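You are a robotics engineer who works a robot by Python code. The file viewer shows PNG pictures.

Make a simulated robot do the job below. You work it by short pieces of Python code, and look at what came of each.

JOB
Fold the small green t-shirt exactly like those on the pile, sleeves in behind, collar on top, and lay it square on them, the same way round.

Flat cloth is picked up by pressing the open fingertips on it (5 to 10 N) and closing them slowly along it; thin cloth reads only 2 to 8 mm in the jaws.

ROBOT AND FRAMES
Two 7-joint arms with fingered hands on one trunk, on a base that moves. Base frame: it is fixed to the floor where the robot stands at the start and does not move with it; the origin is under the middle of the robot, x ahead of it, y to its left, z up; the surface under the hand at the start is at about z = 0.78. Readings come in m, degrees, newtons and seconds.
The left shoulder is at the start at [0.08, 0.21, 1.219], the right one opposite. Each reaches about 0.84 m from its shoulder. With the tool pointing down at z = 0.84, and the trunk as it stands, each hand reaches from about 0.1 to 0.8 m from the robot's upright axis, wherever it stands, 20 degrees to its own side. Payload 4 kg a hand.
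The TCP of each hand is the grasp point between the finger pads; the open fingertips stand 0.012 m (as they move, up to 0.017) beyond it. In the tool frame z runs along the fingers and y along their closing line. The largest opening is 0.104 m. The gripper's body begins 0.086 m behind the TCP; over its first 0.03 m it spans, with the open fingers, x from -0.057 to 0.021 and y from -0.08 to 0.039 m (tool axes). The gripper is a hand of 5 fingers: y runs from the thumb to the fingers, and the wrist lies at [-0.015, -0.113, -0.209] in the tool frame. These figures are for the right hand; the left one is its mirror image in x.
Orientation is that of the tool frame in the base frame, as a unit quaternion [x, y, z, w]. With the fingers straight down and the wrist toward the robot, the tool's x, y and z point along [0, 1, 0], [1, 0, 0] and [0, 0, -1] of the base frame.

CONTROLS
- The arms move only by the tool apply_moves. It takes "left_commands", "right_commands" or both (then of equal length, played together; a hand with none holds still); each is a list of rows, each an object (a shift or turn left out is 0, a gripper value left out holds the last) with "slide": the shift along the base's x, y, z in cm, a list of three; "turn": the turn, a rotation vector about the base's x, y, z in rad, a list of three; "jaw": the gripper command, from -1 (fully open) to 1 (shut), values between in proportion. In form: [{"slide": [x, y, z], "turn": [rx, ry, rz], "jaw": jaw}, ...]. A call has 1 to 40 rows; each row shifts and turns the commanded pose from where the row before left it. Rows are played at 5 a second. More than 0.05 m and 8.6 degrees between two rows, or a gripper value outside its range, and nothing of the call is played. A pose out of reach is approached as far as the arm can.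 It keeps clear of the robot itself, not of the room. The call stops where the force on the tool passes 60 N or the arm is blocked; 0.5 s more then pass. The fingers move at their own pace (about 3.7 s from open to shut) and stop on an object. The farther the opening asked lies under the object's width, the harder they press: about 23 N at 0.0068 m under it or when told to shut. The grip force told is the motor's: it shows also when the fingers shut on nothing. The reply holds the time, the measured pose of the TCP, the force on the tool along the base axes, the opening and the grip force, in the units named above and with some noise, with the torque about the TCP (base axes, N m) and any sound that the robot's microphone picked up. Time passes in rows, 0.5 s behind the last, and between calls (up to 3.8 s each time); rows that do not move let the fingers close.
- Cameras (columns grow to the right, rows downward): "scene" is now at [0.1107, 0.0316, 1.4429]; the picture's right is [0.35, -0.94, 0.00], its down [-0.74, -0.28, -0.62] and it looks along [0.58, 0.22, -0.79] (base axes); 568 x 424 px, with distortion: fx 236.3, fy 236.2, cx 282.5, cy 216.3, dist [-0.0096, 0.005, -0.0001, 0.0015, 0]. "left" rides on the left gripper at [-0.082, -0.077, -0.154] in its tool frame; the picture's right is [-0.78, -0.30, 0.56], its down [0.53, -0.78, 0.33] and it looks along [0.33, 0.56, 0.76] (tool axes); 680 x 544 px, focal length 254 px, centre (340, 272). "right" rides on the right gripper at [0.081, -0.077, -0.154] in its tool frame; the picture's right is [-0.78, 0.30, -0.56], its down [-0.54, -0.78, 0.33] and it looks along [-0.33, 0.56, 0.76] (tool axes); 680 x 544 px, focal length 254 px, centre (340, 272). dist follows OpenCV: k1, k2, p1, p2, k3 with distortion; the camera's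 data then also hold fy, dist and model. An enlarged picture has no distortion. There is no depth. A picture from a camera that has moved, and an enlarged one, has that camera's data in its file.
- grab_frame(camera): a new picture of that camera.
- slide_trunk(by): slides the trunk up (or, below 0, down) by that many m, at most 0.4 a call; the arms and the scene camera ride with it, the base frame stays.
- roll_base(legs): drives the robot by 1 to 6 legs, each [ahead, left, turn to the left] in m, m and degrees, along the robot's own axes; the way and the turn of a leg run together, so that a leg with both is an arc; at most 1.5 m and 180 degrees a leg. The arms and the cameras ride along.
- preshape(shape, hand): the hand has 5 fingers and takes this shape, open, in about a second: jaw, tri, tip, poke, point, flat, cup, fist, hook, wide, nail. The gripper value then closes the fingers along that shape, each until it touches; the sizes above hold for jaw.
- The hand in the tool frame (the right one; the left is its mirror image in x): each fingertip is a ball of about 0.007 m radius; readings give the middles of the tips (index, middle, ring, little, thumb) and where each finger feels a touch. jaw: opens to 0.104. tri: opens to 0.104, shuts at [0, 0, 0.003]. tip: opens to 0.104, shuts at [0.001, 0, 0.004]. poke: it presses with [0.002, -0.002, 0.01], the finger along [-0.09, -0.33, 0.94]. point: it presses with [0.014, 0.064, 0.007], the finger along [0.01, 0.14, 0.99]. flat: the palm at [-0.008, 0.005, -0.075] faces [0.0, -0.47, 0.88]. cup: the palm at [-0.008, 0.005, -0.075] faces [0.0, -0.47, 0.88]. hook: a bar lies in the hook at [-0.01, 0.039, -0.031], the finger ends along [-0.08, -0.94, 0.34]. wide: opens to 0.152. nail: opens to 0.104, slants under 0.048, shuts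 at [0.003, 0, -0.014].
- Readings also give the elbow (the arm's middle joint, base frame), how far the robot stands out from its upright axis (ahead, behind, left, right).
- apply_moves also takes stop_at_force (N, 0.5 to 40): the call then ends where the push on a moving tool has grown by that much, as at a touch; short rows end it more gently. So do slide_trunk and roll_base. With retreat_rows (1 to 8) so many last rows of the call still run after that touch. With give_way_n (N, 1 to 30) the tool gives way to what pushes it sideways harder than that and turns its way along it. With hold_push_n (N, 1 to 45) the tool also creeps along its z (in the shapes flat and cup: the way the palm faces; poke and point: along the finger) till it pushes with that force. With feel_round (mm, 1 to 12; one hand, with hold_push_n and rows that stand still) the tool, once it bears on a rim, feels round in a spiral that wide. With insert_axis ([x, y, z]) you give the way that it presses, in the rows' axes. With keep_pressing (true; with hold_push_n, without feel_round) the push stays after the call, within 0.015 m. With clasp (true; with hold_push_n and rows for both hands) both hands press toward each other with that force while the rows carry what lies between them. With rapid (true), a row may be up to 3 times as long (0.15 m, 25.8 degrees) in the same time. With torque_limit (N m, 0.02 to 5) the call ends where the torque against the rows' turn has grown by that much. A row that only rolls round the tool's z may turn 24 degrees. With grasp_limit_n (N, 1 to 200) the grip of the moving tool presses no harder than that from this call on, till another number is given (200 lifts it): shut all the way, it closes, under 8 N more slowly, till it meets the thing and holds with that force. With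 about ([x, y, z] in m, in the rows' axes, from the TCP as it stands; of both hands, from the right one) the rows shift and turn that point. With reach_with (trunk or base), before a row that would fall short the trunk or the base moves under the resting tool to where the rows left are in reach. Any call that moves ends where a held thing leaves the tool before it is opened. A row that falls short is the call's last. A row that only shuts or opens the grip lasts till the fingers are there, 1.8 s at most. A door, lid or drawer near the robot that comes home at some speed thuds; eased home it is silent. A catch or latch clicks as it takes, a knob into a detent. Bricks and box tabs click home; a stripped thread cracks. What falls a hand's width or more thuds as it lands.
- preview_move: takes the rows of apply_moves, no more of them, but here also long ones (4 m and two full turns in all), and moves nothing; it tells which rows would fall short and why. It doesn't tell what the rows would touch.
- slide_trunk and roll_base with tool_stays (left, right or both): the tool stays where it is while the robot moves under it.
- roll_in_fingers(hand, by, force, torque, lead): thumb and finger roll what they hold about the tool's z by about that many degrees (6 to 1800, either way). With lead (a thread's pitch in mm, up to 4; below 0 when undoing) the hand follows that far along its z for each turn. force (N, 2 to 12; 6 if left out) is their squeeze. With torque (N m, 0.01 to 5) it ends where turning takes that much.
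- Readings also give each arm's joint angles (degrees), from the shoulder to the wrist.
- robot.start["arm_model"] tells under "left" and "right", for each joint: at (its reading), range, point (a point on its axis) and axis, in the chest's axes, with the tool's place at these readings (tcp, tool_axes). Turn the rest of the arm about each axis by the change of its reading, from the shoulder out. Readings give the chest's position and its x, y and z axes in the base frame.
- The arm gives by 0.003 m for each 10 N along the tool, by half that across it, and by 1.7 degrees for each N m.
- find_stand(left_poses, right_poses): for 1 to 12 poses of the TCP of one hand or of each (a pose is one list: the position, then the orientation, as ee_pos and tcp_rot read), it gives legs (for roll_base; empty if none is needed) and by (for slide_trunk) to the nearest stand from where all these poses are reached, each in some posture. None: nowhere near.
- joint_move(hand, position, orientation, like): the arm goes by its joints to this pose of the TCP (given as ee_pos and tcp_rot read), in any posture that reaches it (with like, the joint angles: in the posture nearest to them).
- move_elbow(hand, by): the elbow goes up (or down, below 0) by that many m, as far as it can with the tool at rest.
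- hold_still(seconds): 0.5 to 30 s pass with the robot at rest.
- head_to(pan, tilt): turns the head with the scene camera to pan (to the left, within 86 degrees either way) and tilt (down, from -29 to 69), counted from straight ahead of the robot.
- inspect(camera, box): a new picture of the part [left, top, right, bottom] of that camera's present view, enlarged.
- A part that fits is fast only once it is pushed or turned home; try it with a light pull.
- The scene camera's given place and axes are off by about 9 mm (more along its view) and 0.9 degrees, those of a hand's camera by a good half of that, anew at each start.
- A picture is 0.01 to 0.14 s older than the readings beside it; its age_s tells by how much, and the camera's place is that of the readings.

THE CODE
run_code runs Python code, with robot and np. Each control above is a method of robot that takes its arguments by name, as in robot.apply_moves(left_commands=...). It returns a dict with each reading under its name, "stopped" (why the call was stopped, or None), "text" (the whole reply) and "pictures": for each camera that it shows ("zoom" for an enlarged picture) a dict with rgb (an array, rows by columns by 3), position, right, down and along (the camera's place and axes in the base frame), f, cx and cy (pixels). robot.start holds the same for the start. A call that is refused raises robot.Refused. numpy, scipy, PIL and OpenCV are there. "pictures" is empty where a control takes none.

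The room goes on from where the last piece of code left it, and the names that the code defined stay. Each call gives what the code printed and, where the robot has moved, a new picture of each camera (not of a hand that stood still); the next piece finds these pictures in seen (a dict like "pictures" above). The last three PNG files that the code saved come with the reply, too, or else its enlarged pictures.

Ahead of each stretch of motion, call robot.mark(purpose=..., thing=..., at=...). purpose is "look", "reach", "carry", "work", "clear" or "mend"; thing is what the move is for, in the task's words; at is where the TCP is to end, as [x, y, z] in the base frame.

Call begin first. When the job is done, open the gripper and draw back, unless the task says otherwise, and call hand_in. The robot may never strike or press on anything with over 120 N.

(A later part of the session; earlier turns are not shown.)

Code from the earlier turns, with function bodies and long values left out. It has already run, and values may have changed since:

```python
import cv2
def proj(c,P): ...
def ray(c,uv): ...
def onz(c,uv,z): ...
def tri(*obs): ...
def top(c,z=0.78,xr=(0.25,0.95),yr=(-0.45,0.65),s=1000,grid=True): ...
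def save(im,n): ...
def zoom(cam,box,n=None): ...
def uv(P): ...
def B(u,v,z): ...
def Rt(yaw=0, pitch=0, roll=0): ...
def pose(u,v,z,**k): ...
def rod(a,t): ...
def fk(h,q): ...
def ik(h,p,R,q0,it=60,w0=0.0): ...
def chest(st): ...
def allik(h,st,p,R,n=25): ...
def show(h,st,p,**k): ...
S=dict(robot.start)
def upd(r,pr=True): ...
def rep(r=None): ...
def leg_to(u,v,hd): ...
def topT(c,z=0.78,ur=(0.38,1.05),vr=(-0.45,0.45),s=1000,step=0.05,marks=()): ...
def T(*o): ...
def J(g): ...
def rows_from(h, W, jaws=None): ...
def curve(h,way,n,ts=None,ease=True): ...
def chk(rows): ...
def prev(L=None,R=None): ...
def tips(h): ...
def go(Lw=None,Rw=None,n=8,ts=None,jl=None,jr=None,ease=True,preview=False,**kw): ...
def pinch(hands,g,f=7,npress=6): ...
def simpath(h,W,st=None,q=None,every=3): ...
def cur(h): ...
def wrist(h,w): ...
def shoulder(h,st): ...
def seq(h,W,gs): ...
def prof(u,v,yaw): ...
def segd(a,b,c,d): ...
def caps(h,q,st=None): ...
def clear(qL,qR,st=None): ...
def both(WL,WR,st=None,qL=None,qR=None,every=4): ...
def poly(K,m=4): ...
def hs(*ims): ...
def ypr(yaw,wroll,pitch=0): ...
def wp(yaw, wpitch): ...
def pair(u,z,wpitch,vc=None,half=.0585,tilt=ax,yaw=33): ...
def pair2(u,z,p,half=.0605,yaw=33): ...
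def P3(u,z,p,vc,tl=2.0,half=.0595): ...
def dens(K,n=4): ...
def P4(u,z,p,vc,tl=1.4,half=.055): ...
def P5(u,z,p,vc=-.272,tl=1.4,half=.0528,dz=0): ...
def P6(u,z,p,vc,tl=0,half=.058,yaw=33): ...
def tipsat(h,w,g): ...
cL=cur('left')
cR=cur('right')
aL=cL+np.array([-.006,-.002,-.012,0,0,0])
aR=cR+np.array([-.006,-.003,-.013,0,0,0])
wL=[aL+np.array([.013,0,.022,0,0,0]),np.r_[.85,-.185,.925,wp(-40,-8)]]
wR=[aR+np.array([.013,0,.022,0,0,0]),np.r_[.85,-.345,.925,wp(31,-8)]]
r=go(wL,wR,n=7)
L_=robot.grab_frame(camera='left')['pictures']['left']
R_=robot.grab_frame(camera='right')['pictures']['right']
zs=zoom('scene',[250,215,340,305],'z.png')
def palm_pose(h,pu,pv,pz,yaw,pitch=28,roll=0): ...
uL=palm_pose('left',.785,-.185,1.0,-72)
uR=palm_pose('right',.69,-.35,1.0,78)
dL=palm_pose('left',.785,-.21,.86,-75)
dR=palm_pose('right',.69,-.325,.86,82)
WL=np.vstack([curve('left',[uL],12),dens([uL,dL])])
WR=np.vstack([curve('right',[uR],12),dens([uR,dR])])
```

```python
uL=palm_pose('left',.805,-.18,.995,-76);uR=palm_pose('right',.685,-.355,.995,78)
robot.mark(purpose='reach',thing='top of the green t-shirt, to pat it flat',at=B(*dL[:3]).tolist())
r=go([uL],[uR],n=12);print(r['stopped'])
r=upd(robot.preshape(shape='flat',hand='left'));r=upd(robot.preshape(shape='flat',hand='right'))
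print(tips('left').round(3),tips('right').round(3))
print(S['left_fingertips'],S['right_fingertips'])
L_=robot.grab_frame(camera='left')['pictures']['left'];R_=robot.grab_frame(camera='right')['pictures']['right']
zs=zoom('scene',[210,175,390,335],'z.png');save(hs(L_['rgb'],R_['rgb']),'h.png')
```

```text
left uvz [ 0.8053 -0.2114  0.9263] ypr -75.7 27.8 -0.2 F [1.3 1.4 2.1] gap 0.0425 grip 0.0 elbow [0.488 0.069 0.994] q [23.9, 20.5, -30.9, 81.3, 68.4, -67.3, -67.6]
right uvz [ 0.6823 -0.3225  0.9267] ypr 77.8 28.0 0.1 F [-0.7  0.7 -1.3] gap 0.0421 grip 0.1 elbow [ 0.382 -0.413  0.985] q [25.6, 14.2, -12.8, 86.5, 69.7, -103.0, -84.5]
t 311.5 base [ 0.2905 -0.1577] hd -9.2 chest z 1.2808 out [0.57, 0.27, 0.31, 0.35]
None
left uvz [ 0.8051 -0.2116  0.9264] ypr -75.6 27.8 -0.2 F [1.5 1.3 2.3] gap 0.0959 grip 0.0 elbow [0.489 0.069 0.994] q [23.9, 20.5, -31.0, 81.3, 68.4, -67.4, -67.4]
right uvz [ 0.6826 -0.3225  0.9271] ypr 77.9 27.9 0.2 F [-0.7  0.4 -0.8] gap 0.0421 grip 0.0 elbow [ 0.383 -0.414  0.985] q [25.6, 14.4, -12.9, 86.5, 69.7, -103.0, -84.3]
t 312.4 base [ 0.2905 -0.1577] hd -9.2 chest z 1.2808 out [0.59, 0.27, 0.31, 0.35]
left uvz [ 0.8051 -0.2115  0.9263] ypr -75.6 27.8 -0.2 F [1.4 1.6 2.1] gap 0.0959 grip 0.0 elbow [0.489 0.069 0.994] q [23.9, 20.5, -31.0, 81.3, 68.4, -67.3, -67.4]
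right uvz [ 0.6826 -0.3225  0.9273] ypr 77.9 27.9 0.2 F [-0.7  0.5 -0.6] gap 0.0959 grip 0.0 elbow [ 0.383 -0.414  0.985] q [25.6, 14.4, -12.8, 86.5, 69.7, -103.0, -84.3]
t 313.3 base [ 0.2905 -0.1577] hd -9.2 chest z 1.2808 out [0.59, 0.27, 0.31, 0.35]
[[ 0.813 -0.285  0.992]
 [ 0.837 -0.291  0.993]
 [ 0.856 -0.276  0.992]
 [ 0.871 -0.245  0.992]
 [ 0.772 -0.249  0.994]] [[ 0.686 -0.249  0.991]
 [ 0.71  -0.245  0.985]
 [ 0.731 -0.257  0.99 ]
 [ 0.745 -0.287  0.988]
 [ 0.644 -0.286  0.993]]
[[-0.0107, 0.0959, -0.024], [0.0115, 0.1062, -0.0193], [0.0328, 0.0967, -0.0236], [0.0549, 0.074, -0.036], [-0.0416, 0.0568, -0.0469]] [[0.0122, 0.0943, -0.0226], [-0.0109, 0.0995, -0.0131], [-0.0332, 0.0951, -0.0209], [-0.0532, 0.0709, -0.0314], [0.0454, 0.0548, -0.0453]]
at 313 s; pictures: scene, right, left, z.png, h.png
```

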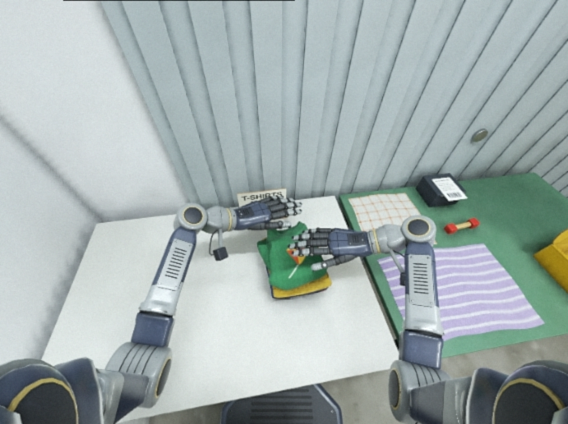

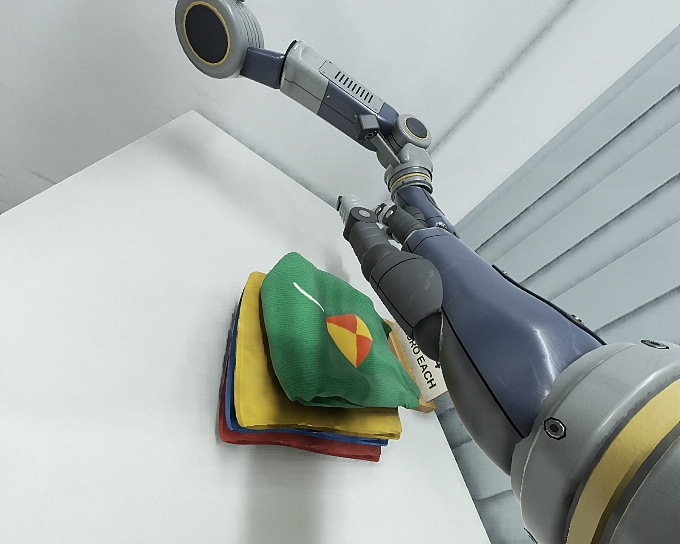

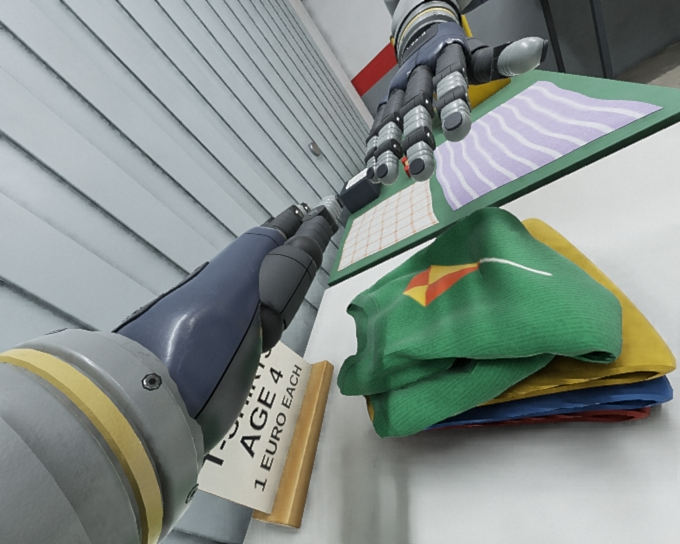

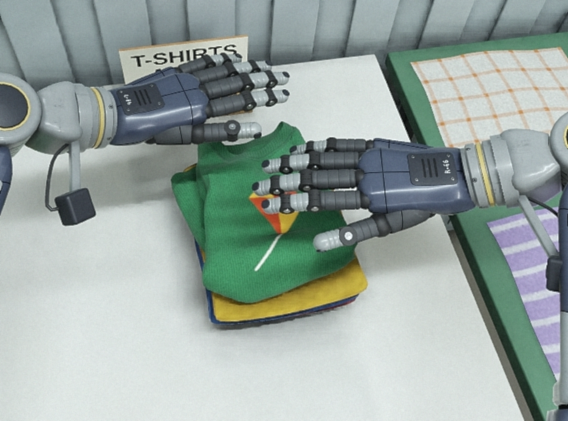

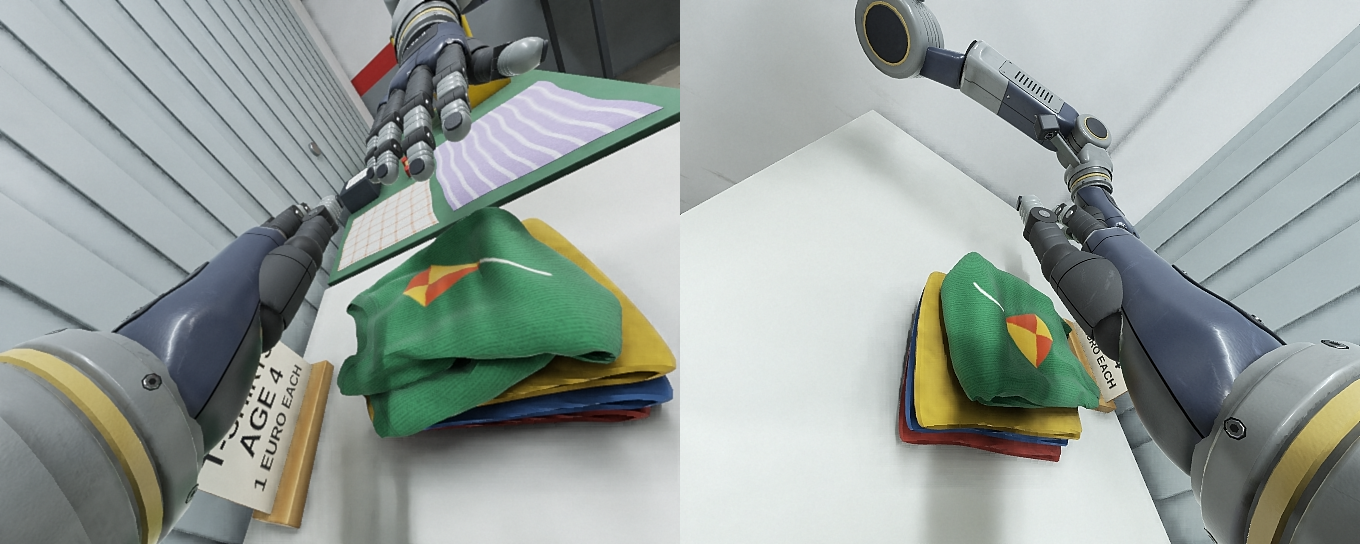

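```python
zl=zoom('left',[325,190,680,460],'l.png');zr=zoom('right',[205,235,445,475],'r.png')
zs=zoom('scene',[250,215,340,305],'z.png')
```

```text
at 313 s; pictures: l.png, r.png, z.png
```

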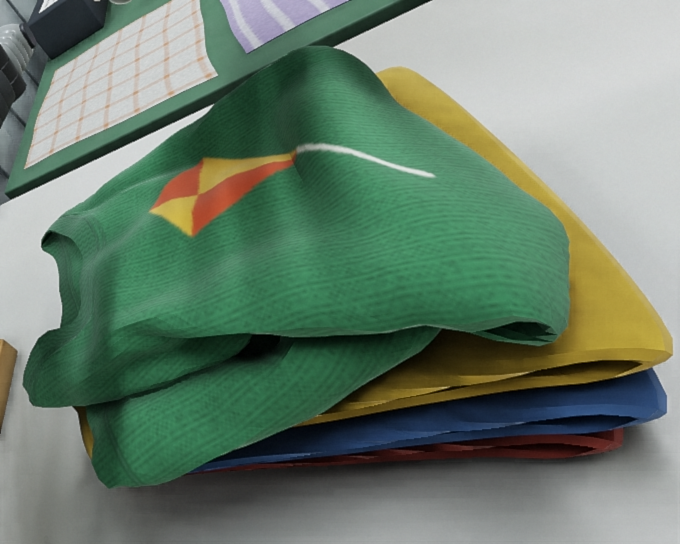

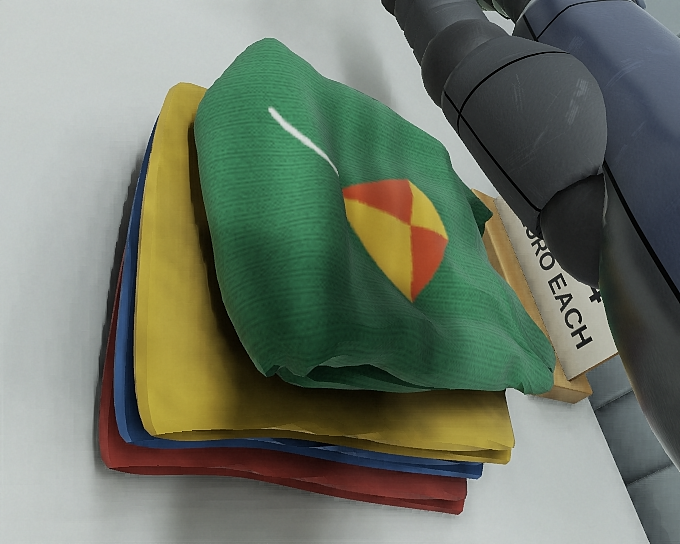

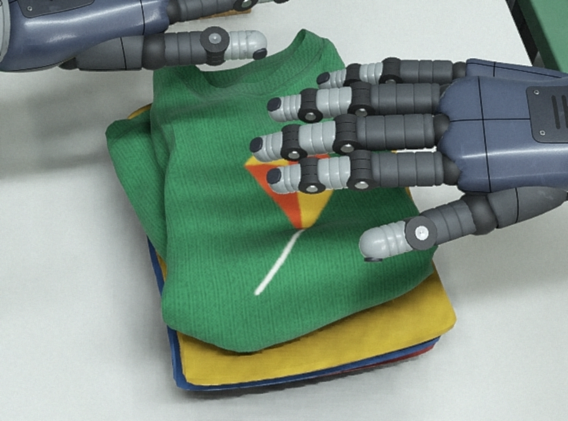

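```python
aL=palm_pose('left',.811,-.208,.892,-79);aR=palm_pose('right',.696,-.300,.895,85)
bL=palm_pose('left',.803,-.215,.874,-79);bR=palm_pose('right',.683,-.302,.873,85)
ts=[0,.62,1]
print(go([aL,bL],[aR,bR],n=12,ts=ts,preview=True))
robot.mark(purpose='work',thing='pat the green t-shirt flat',at=B(*bR[:3]).tolist())
r=go([aL,bL],[aR,bR],n=12,ts=ts);print(r['stopped'])
r=upd(robot.apply_moves(left_commands=[{}]*7,right_commands=[{}]*7,hold_push_n=11));print(r['stopped'])
print(tips('left').round(3),tips('right').round(3))
zs=zoom('scene',[250,215,340,305],'z.png')
```

```text
L (np.float64(1.92), np.float64(0.7))
R (np.float64(2.08), np.float64(1.4))
every row is in reach
None
left uvz [ 0.8009 -0.2471  0.8057] ypr -78.9 27.9 0.2 F [-0.2  2.3  2.2] gap 0.0959 grip 0.2 elbow [0.499 0.055 0.996] q [14.1, 21.7, -29.7, 55.9, 80.4, -55.8, -91.4]
right uvz [ 0.6774 -0.2706  0.8041] ypr 84.7 28.1 -0.1 F [2.1 1.4 0.2] gap 0.0959 grip 0.1 elbow [ 0.382 -0.407  0.985] q [18.8, 13.5, -16.7, 64.0, 68.1, -90.8, -105.0]
t 316.0 base [ 0.2905 -0.1577] hd -9.2 chest z 1.2808 out [0.59, 0.27, 0.3, 0.3]
None
left uvz [ 0.8006 -0.2468  0.7946] ypr -79.1 28.1 -0.3 F [-0.1  1.6  8.5] gap 0.0 grip 0.1 elbow [0.504 0.053 0.997] q [13.0, 22.7, -29.0, 52.1, 82.7, -55.7, -94.6]
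right uvz [ 0.6784 -0.2712  0.7912] ypr 85.1 28.5 -0.5 F [2.8 0.6 7.6] gap 0.0 grip 0.0 elbow [ 0.386 -0.409  0.985] q [18.5, 14.3, -16.6, 60.2, 68.8, -89.6, -108.1]
t 318.1 base [ 0.2905 -0.1577] hd -9.2 chest z 1.2808 out [0.59, 0.27, 0.3, 0.3]
None
[[ 0.804 -0.32   0.862]
 [ 0.827 -0.327  0.862]
 [ 0.847 -0.314  0.861]
 [ 0.864 -0.284  0.861]
 [ 0.766 -0.281  0.864]] [[ 0.674 -0.197  0.86 ]
 [ 0.696 -0.188  0.858]
 [ 0.718 -0.199  0.861]
 [ 0.737 -0.227  0.861]
 [ 0.64  -0.24   0.858]]
at 319 s; pictures: scene, right, left, z.png
```

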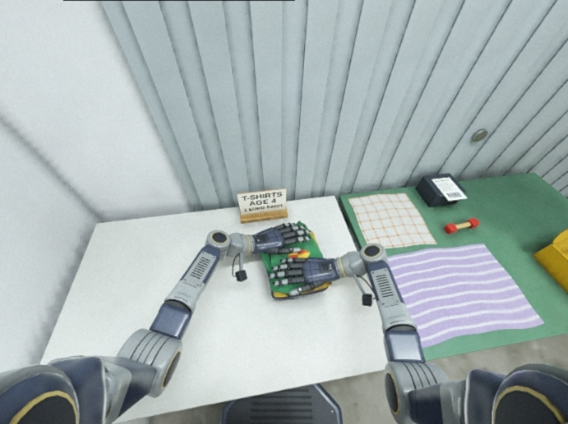

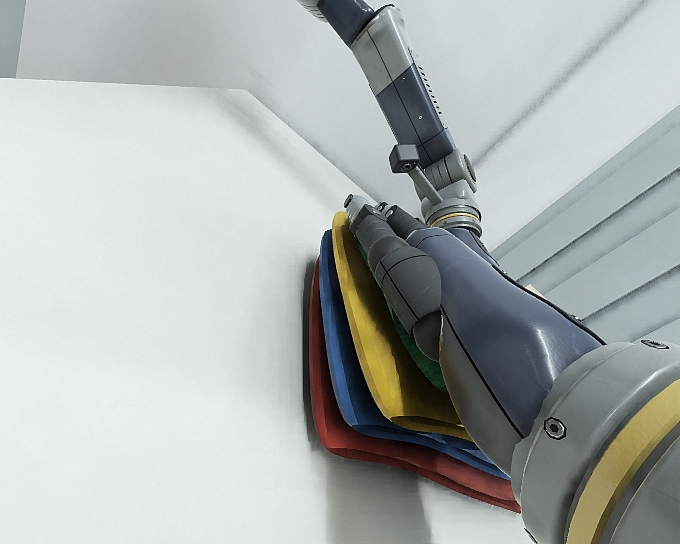

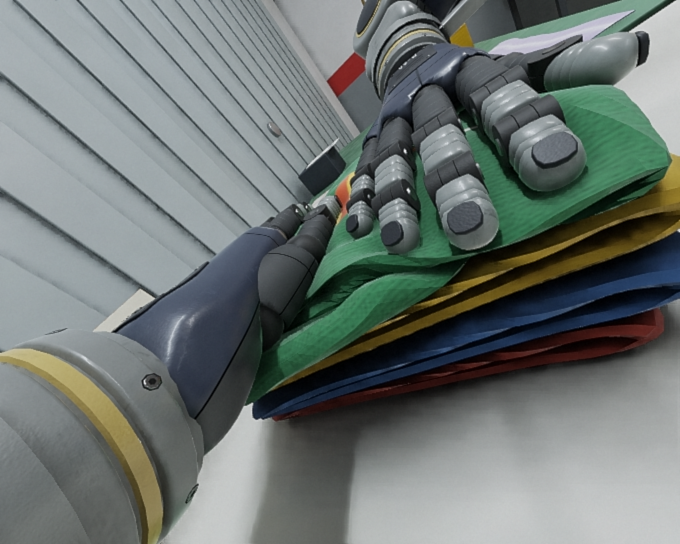

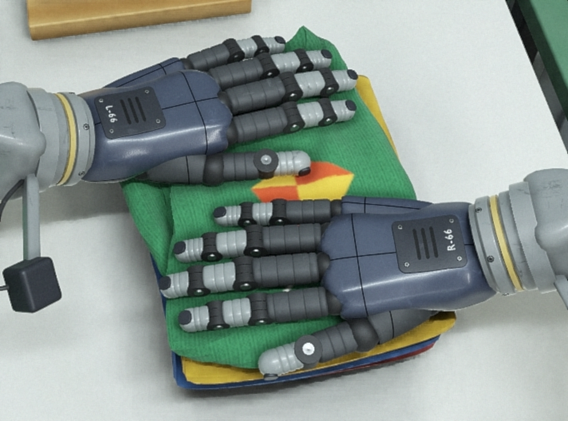

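```python
r=upd(robot.apply_moves(left_commands=[{}]*5,right_commands=[{}]*5,hold_push_n=15));print(r['stopped'])
cL=cur('left');cR=cur('right')
eL=palm_pose('left',.79,-.075,.975,-72);eR=palm_pose('right',.68,-.45,.975,70)
robot.mark(purpose='clear',thing='green t-shirt on the pile',at=B(*eR[:3]).tolist())
wL=[cL+np.array([0,0,.05,0,0,0]),eL];wR=[cR+np.array([0,0,.05,0,0,0]),eR]
print(go(wL,wR,n=12,ts=[0,.4,1],preview=True))
r=go(wL,wR,n=12,ts=[0,.4,1]);print(r['stopped'])
L_=robot.grab_frame(camera='left')['pictures']['left'];R_=robot.grab_frame(camera='right')['pictures']['right']
zs=zoom('scene',[250,215,340,305],'z.png')
save(topT(zs,0.845,(0.6,0.94),(-0.42,-0.12),2000,0.02),'t.png')
```

```text
left uvz [ 0.8016 -0.2473  0.7933] ypr -79.1 28.4 -0.4 F [-0.6  2.6 14.2] gap 0.0959 grip 0.0 elbow [0.507 0.053 0.998] q [12.5, 23.2, -28.7, 50.9, 83.6, -55.5, -95.4]
right uvz [ 0.679  -0.2708  0.7887] ypr 85.4 29.2 -1.0 F [-0.6  1.5 13.7] gap 0.0 grip 0.0 elbow [ 0.388 -0.41   0.986] q [18.3, 14.8, -16.5, 58.6, 69.5, -89.4, -109.5]
t 320.7 base [ 0.2905 -0.1577] hd -9.2 chest z 1.2809 out [0.59, 0.27, 0.3, 0.3]
None
L (np.float64(3.04), np.float64(1.5))
R (np.float64(3.19), np.float64(3.0))
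every row is in reach
None
left uvz [ 0.7909 -0.1067  0.9006] ypr -72.2 28.0 0.5 F [-2.1  1.2  2. ] gap 0.0 grip 0.0 elbow [0.445 0.065 0.984] q [35.0, 12.7, -21.4, 83.8, 67.9, -80.1, -79.5]
right uvz [ 0.6816 -0.4187  0.8982] ypr 69.3 26.8 1.0 F [ 0.1  3.4 -2.9] gap 0.0959 grip 0.1 elbow [ 0.391 -0.429  0.989] q [33.8, 17.7, -5.7, 77.4, 65.8, -107.7, -92.4]
t 324.2 base [ 0.2905 -0.1577] hd -9.2 chest z 1.2808 out [0.56, 0.27, 0.37, 0.44]
None
at 324 s; pictures: scene, right, left, z.png, t.png
```

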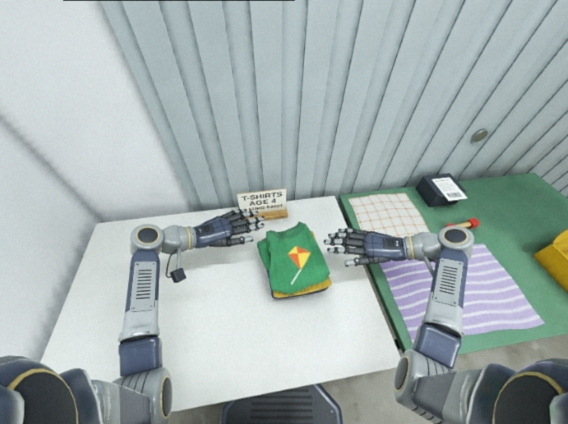

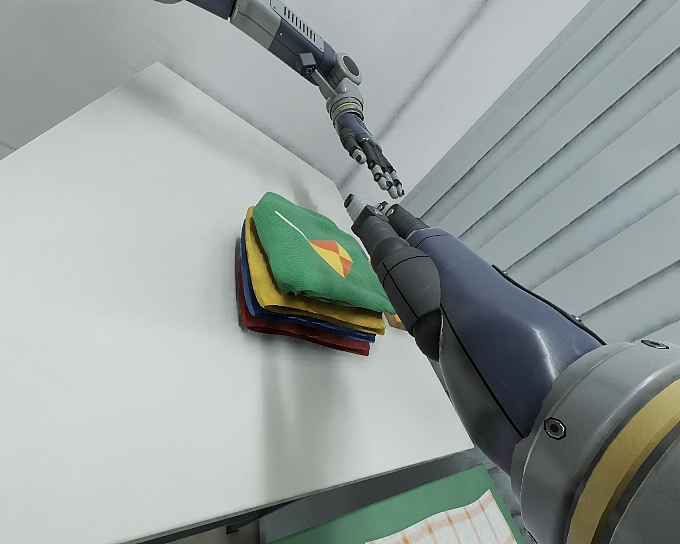

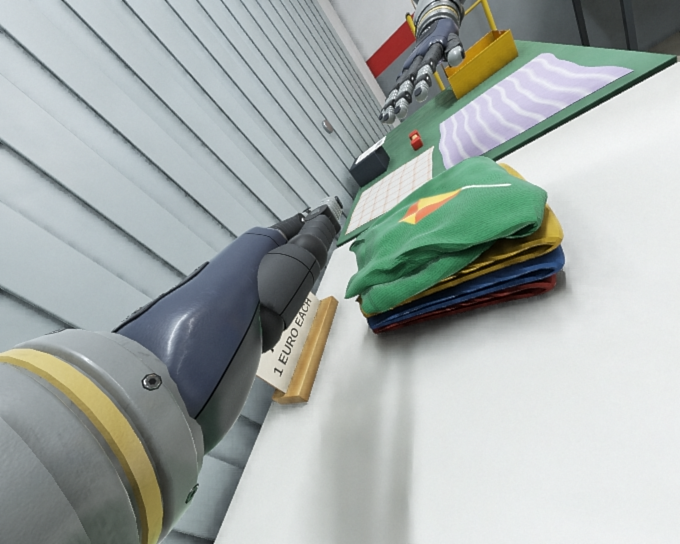

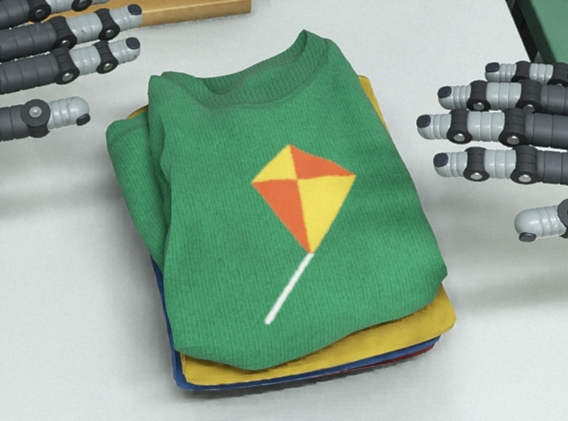

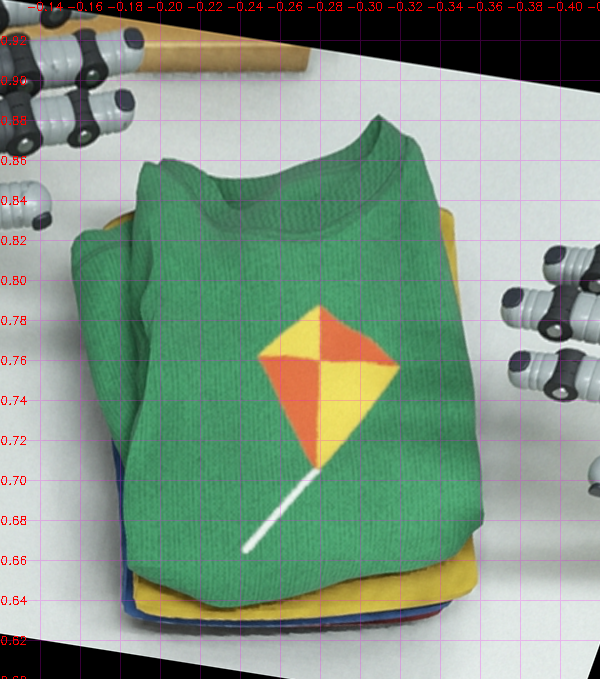

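```python
zl=zoom('left',[335,140,580,345],'l.png');zr=zoom('right',[225,180,410,365],'r.png')
save(zs['rgb'],'z.png')
```

```text
at 324 s; pictures: l.png, r.png, z.png
```

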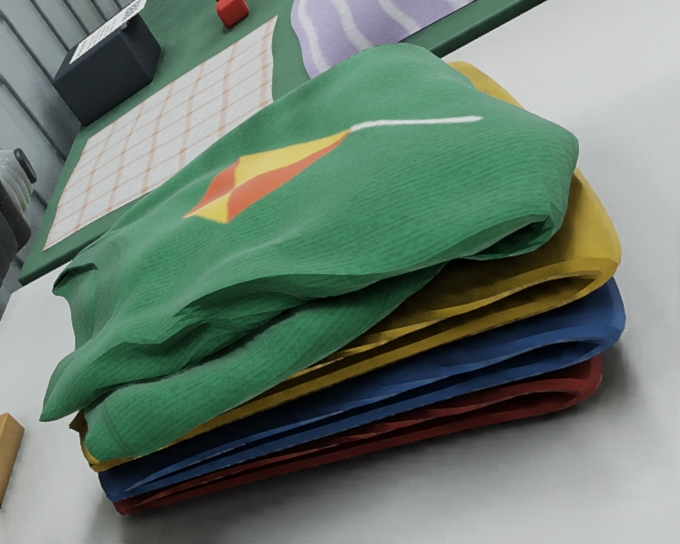

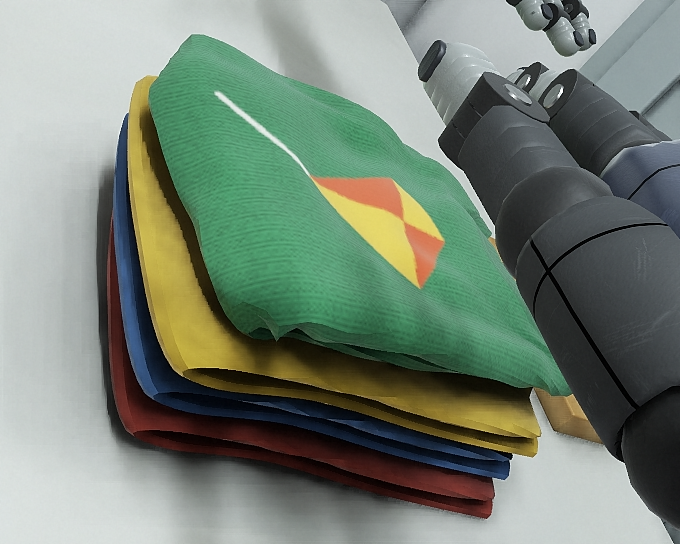

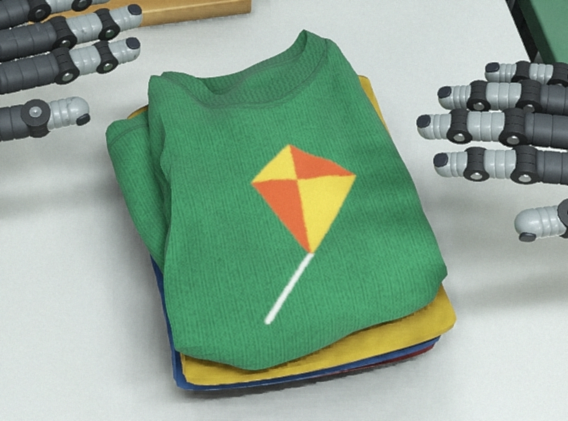

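```python
print('string end',T((zl,(480,119)),(zr,(217,93)),(zs,(267,322))))
print('kite bot',T((zl,(351,129)),(zr,(311,177)),(zs,(312,253))))
print('kite top',T((zl,(184,216)),(zr,(444,240)),(zs,(290,145))))
print('kite left',T((zl,(224,222)),(zr,(391,178)),(zs,(251,184))))
print('kite right',T((zl,(240,157)),(zr,(419,289)),(zs,(356,176))))
print('foldL',T((zl,(551,232)),(zr,(192,35)),(zs,(174,348))))
print('foldR',T((zr,(277,340)),(zs,(447,275))))
print('hemL',T((zl,(92,455)),(zs,(108,130))))
print('tipL',T((zl,(42,420)),(zs,(165,72))))
print('tipR',T((zl,(53,290)),(zs,(304,30))))
print('y nearL',T((zl,(616,270)),(zr,(140,80)),(zs,(188,384))))
print('y nearR',T((zr,(185,372)),(zs,(455,324))))
print('y farR',T((zr,(539,435)),(zs,(367,78))))
print('b farR',T((zr,(510,462)),(zs,(367,78))))
# outline from above
im=topT(zs,0.85,(0.6,0.92),(-0.40,-0.12),2000,5)
f=im.astype(int);m=((f[...,1]>f[...,0]+25)&(f[...,1]>f[...,2]+12)).astype(np.uint8)
n,lab,stt,_=cv2.connectedComponentsWithStats(m);k=1+np.argmax(stt[1:,4]);m=(lab==k).astype(np.uint8)
cs,_=cv2.findContours(m,cv2.RETR_EXTERNAL,cv2.CHAIN_APPROX_NONE);c=max(cs,key=cv2.contourArea)
(x,y),(w,h),an=cv2.minAreaRect(c);M=cv2.moments(c)
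print('rect centre',0.92-y/2000,-0.12-x/2000,'size',w/2000,h/2000,'ang',an,'area',M['m00']/4e6,'centroid',0.92-M['m01']/M['m00']/2000,-0.12-M['m10']/M['m00']/2000)
```

```text
string end (array([ 0.6609, -0.2397,  0.8648]), array([0.0015, 0.0033, 0.0037]))
kite bot (array([ 0.6992, -0.2755,  0.8667]), array([0.0015, 0.0038, 0.0032]))
kite top (array([ 0.776 , -0.2771,  0.8671]), array([0.0017, 0.0033, 0.0018]))
kite left (array([ 0.7512, -0.2465,  0.8696]), array([0.0007, 0.0029, 0.003 ]))
kite right (array([ 0.7501, -0.316 ,  0.8619]), array([0.0015, 0.0032, 0.0027]))
foldL (array([ 0.6577, -0.1817,  0.8571]), array([0.0026, 0.0038, 0.0049]))
foldR (array([ 0.6773, -0.3597,  0.8537]), array([0.0032, 0.0032]))
hemL (array([ 0.8136, -0.1577,  0.8523]), array([0.0001, 0.0001]))
tipL (array([ 0.8621, -0.2029,  0.8418]), array([0.0005, 0.0005]))
tipR (array([ 0.8795, -0.3089,  0.8479]), array([0.0003, 0.0003]))
y nearL (array([ 0.6462, -0.1888,  0.8284]), array([0.0032, 0.0033, 0.0059]))
y nearR (array([ 0.6551, -0.362 ,  0.8309]), array([0.0044, 0.0044]))
y farR (array([ 0.8418, -0.3499,  0.8337]), array([0.0019, 0.0019]))
b farR (array([ 0.8498, -0.3517,  0.8126]), array([0.0037, 0.0037]))
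rect centre 0.7539008026123047 -0.2591148986816406 size 0.2254570770263672 0.186229736328125 ang 78.64196014404297 area 0.03717025 centroid 0.7505958528662036 -0.26121086700161195
at 324 s; pictures: none, as the robot has not moved
```

```python
def rot_about(w,c,deg):
    a=np.radians(deg);d=np.array(w[:2])-c
    p=c+np.array([d[0]*np.cos(a)-d[1]*np.sin(a),d[0]*np.sin(a)+d[1]*np.cos(a)])
    return np.r_[p,w[2],w[3]+deg,w[4],w[5]]
aL=palm_pose('left',.803,-.205,.915,-78);aR=palm_pose('right',.685,-.31,.915,84)
bL=palm_pose('left',.803,-.212,.869,-78);bR=palm_pose('right',.685,-.302,.866,85)
robot.mark(purpose='reach',thing='top of the green t-shirt, to turn it square',at=B(*bR[:3]).tolist())
ts=[0,.6,1]
print(go([aL,bL],[aR,bR],n=12,ts=ts,preview=True))
r=go([aL,bL],[aR,bR],n=12,ts=ts);print(r['stopped'])
r=upd(robot.apply_moves(left_commands=[{}]*5,right_commands=[{}]*5,hold_push_n=5));print(r['stopped'])
z0=zoom('scene',[250,215,340,305])
cL=cur('left');cR=cur('right');c0=np.array([.67,-.245])
robot.mark(purpose='work',thing='turn the green t-shirt square on the pile',at=B(*rot_about(cR,c0,-6.5)[:3]).tolist())
r=go([rot_about(cL,c0,-6.5)],[rot_about(cR,c0,-6.5)],n=8,hold_push_n=5);print(r['stopped'])
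z1=zoom('scene',[250,215,340,305])
save(hs(z0['rgb'],z1['rgb']),'z.png')
```

```text
L (np.float64(2.71), np.float64(1.2))
R (np.float64(2.87), np.float64(2.8))
every row is in reach
None
left uvz [ 0.802  -0.2437  0.7997] ypr -77.9 27.9 0.1 F [-0.8  1.2  4.1] gap 0.0 grip 0.2 elbow [0.497 0.055 0.995] q [14.2, 21.3, -29.2, 55.2, 80.7, -55.1, -92.3]
right uvz [ 0.6796 -0.2706  0.7967] ypr 85.0 28.1 -0.1 F [1.9 1.5 1.8] gap 0.0959 grip 0.1 elbow [ 0.387 -0.406  0.985] q [16.9, 14.2, -14.8, 61.7, 67.7, -90.4, -106.4]
t 327.8 base [ 0.2905 -0.1577] hd -9.2 chest z 1.2803 out [0.59, 0.27, 0.3, 0.3]
None
left uvz [ 0.8016 -0.2435  0.7981] ypr -77.8 27.8 -0.1 F [1.1 0.7 4.9] gap 0.0 grip 0.0 elbow [0.497 0.055 0.995] q [14.1, 21.4, -29.2, 54.9, 80.8, -55.0, -92.4]
right uvz [ 0.68   -0.271   0.7937] ypr 85.1 28.1 -0.2 F [0.3 3.9 3.1] gap 0.0959 grip 0.0 elbow [ 0.387 -0.407  0.985] q [16.9, 14.4, -14.7, 60.8, 67.9, -90.2, -107.2]
t 329.5 base [ 0.2905 -0.1577] hd -9.2 chest z 1.2803 out [0.59, 0.27, 0.3, 0.3]
None
left uvz [ 0.8009 -0.2584  0.7965] ypr -84.3 27.9 -0.0 F [-0.8  4.1  2.9] gap 0.0 grip 0.0 elbow [0.525 0.05  1.005] q [10.2, 26.9, -29.3, 47.3, 84.7, -58.7, -97.0]
right uvz [ 0.6765 -0.271   0.7922] ypr 79.4 27.9 -0.4 F [-0.1  3.3  4. ] gap 0.0 grip 0.0 elbow [ 0.365 -0.396  0.981] q [17.9, 9.8, -13.5, 65.8, 67.3, -86.7, -105.2]
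t 332.1 base [ 0.2905 -0.1577] hd -9.2 chest z 1.2803 out [0.59, 0.27, 0.3, 0.3]
None
at 332 s; pictures: scene, right, left, z.png
```

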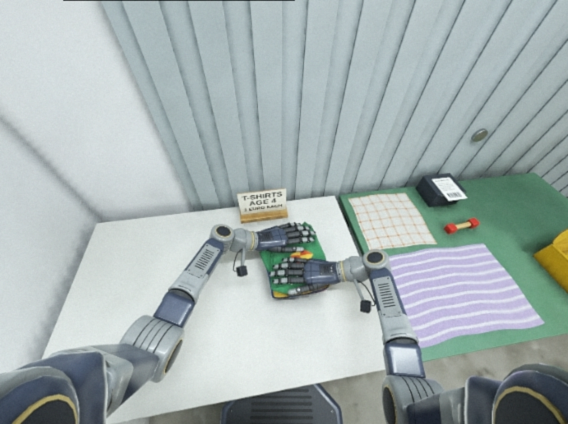

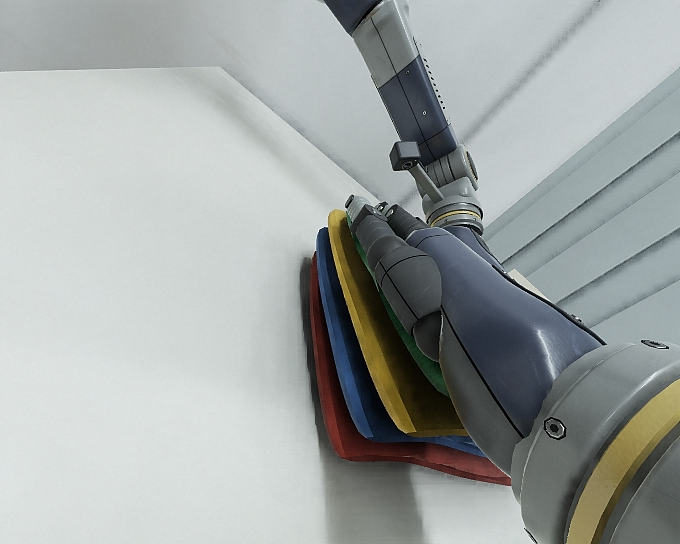

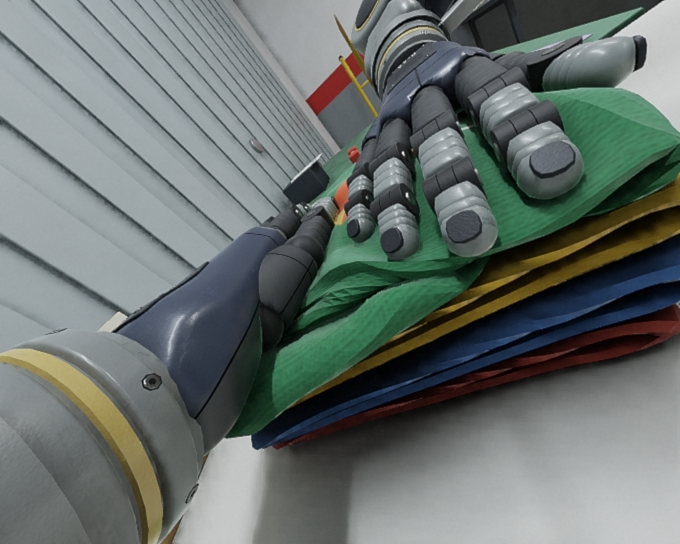

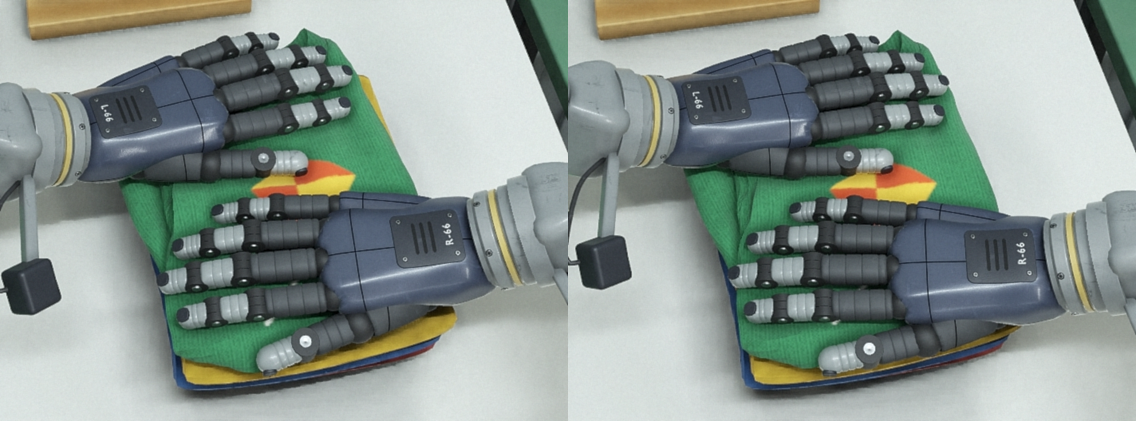

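```python
midL=np.array([0.0115,0.1062,-0.0193])
def tip_pose(u,v,z,yaw,pitch):
    return list(uv(B(u,v,z)-Rt(yaw,pitch,0).apply(midL)))+[yaw,pitch,0]
print(S['left_fingertips'])
cL=cur('left')
w=[cL+np.array([0,0,.035,0,0,0]),tip_pose(.805,-.20,.897,-86,20),tip_pose(.797,-.132,.868,-87,12),tip_pose(.795,-.130,.847,-87,10)]
ts=[0,.22,.55,.82,1]
both(curve('left',w,14,ts),np.array([cur('right')]*14),every=5)
print(go(w,None,n=14,ts=ts,preview=True))
robot.mark(purpose='reach',thing='left hem corner of the green t-shirt',at=B(*w[-1][:3]).tolist())
r=go(w,None,n=14,ts=ts);print(r['stopped'])
print(tips('left').round(3))
L_=robot.grab_frame(camera='left')['pictures']['left']
zs=zoom('scene',[250,215,340,305],'z.png')
save(topT(zs,0.85,(0.6,0.94),(-0.42,-0.10),2000,0.02),'t.png')
```

```text
[[-0.0118, 0.096, -0.0246], [0.0106, 0.1063, -0.0198], [0.0316, 0.0967, -0.0235], [0.0549, 0.074, -0.036], [-0.0386, 0.0569, -0.0476]]
4 L [  0.8   -0.24   0.84 -84.55  26.95  -0.03] [ 16.  25. -31.  58.  78. -64. -88.] [0.51 0.06 1.  ] 0.000 
   R [ 0.68 -0.27  0.79 79.38 27.9  -0.37] [  18.   10.  -14.   65.   67.  -86. -105.] [ 0.37 -0.4   0.98] 0.000 (np.float64(0.054), 'fing', 'fing', 'wall', np.float64(0.337))
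9 L [  0.78  -0.04   0.83 -86.96  12.85   0.  ] [ 42.  24. -30.  67.  62. -90. -92.] [0.49 0.1  1.  ] 0.000 
   R [ 0.68 -0.27  0.79 79.38 27.9  -0.37] [  18.   10.  -14.   65.   67.  -86. -105.] [ 0.37 -0.4   0.98] 0.000 (np.float64(0.182), 'fing', 'fing', 'wall', np.float64(0.286))
13 L [  0.78  -0.03   0.81 -87.    10.     0.  ] [ 42.  23. -31.  66.  59. -88. -94.] [0.49 0.1  1.  ] 0.000 
   R [ 0.68 -0.27  0.79 79.38 27.9  -0.37] [  18.   10.  -14.   65.   67.  -86. -105.] [ 0.37 -0.4   0.98] 0.000 (np.float64(0.185), 'fing', 'fing', 'wall', np.float64(0.287))
L (np.float64(5.73), np.float64(3.2))
every row is in reach
None
Traceback (most recent call last):
  File "code148", line 11, in <module>
    r=go(w,None,n=14,ts=ts);print(r['stopped'])
  File "code13", line 9, in go
    return upd(robot.apply_moves(**k,**kw))
               ~~~~~~~~~~~~~~~~~^^^^^^^^^^
Refused: row 6 steps farther than a row can; nothing moved
at 332 s; pictures: scene
```

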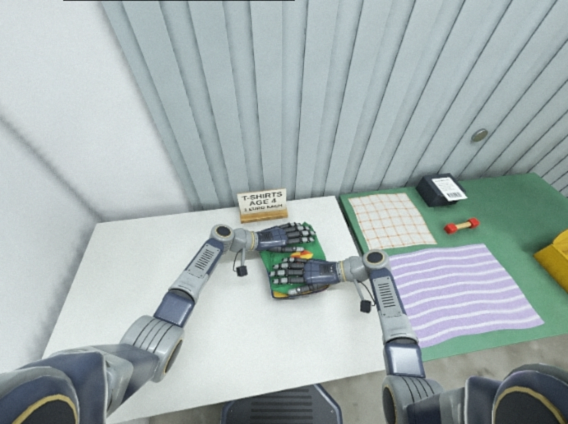

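```python
ts=[0,.24,.62,.84,1]
print(go(w,None,n=17,ts=ts,preview=True))
r=go(w,None,n=17,ts=ts);print(r['stopped'])
print(tips('left').round(3))
L_=robot.grab_frame(camera='left')['pictures']['left']
zs=zoom('scene',[240,215,340,305],'z.png')
save(topT(zs,0.85,(0.6,0.94),(-0.42,-0.10),2000,0.02),'t.png')
```

```text
L (np.float64(4.23), np.float64(3.1))
every row is in reach
None
left uvz [ 0.7784 -0.0301  0.8087] ypr -87.0 9.8 0.2 F [0.8 1.5 2.7] gap 0.0 grip 0.1 elbow [0.483 0.098 0.996] q [41.4, 22.5, -30.6, 66.6, 58.1, -88.3, -93.9]
right uvz [ 0.6766 -0.2709  0.7923] ypr 79.3 28.1 -0.5 F [-0.7  3.   3.9] gap 0.0959 grip 0.0 elbow [ 0.365 -0.396  0.981] q [18.0, 9.7, -13.4, 65.8, 67.5, -86.7, -105.3]
t 336.3 base [ 0.2905 -0.1577] hd -9.2 chest z 1.2801 out [0.54, 0.27, 0.41, 0.3]
None
[[ 0.771 -0.121  0.849]
 [ 0.794 -0.131  0.846]
 [ 0.815 -0.12   0.848]
 [ 0.837 -0.094  0.857]
 [ 0.74  -0.079  0.865]]
at 336 s; pictures: scene, right, left, z.png, t.png
```

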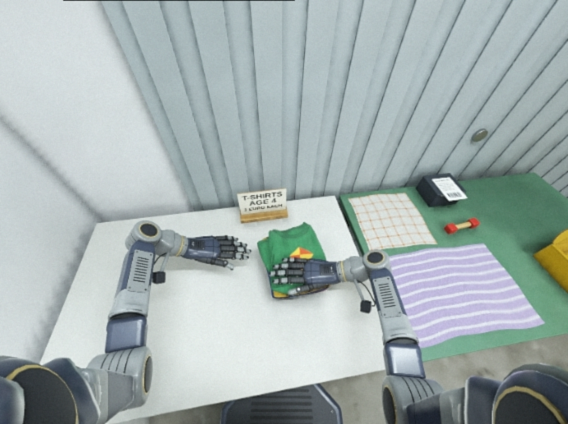

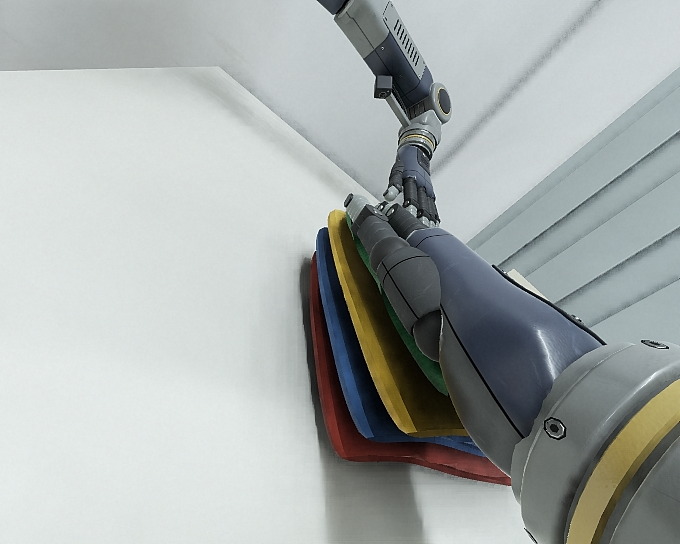

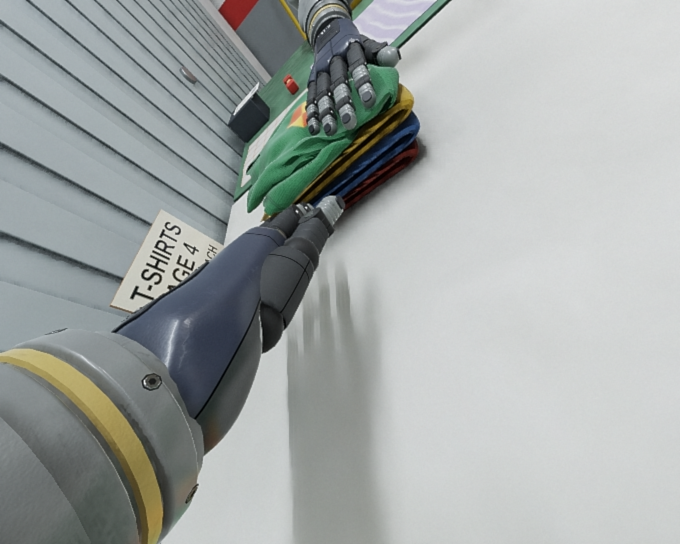

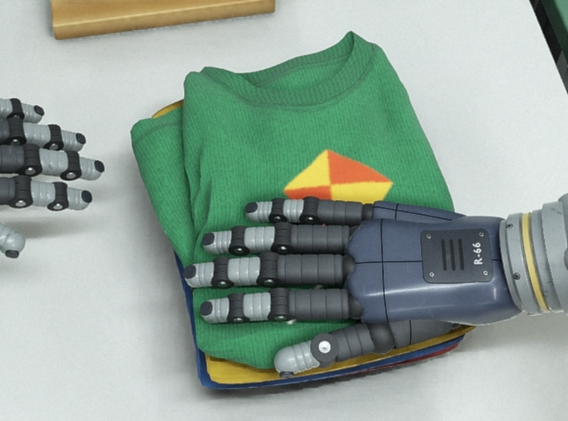

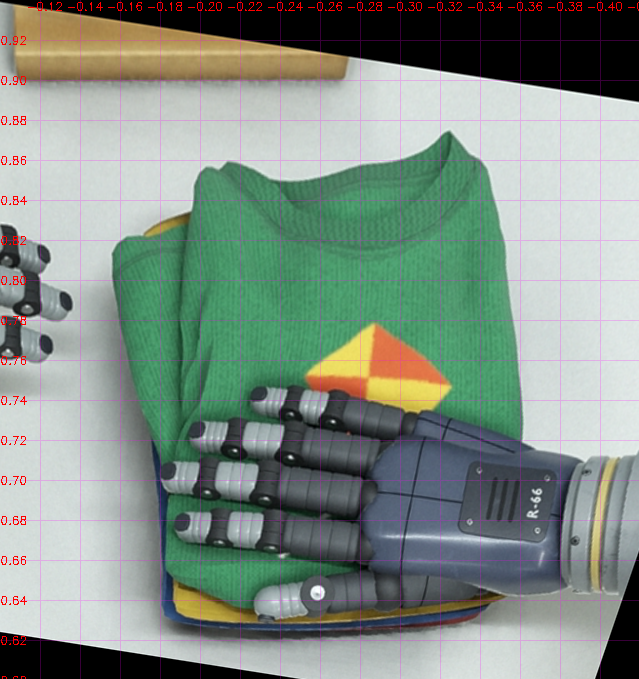

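```python
p1=tip_pose(.800,-.150,.8475,-88,10);p2=tip_pose(.800,-.181,.8478,-89,10)
robot.mark(purpose='work',thing='tuck the left hem corner of the green t-shirt in',at=B(*p2[:3]).tolist())
r=go([p1,p2],None,n=9,ts=[0,.35,1]);print(r['stopped'])
z0=zoom('scene',[240,215,340,305]);l0=zoom('left',[225,50,435,250])
p3=tip_pose(.797,-.125,.86,-87,12)
robot.mark(purpose='clear',thing='left hem corner of the green t-shirt',at=B(*p3[:3]).tolist())
r=go([p3],None,n=5)
zs=zoom('scene',[240,215,340,305]);l1=zoom('left',[225,50,435,250])
save(hs(z0['rgb'],zs['rgb']),'z.png');save(hs(l0['rgb'],l1['rgb']),'h.png')
save(topT(zs,0.85,(0.6,0.94),(-0.42,-0.10),2000,0.02),'t.png')
```

```text
left uvz [ 0.7865 -0.0795  0.811 ] ypr -88.8 10.2 -0.1 F [0.8 3.1 4.1] gap 0.0 grip 0.1 elbow [0.497 0.092 0.999] q [34.2, 24.0, -31.7, 65.2, 59.7, -83.9, -89.8]
right uvz [ 0.6767 -0.2709  0.7922] ypr 79.3 28.1 -0.3 F [-0.1  2.2  3.7] gap 0.0959 grip 0.1 elbow [ 0.365 -0.396  0.981] q [18.0, 9.7, -13.4, 65.8, 67.4, -86.7, -105.3]
t 338.6 base [ 0.2905 -0.1577] hd -9.2 chest z 1.2801 out [0.55, 0.27, 0.36, 0.3]
None
left uvz [ 0.7803 -0.0257  0.8185] ypr -87.4 11.7 0.1 F [-2.1  1.7  1.5] gap 0.0 grip 0.1 elbow [0.486 0.1   0.998] q [41.4, 23.3, -28.9, 66.2, 59.6, -90.4, -94.7]
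right uvz [ 0.6766 -0.2711  0.7923] ypr 79.2 28.1 -0.4 F [-0.4  1.6  3.6] gap 0.0 grip 0.0 elbow [ 0.365 -0.396  0.981] q [18.0, 9.7, -13.4, 65.8, 67.5, -86.7, -105.2]
t 340.0 base [ 0.2905 -0.1577] hd -9.2 chest z 1.2801 out [0.54, 0.27, 0.42, 0.3]
at 341 s; pictures: scene, right, left, z.png, h.png, t.png
```

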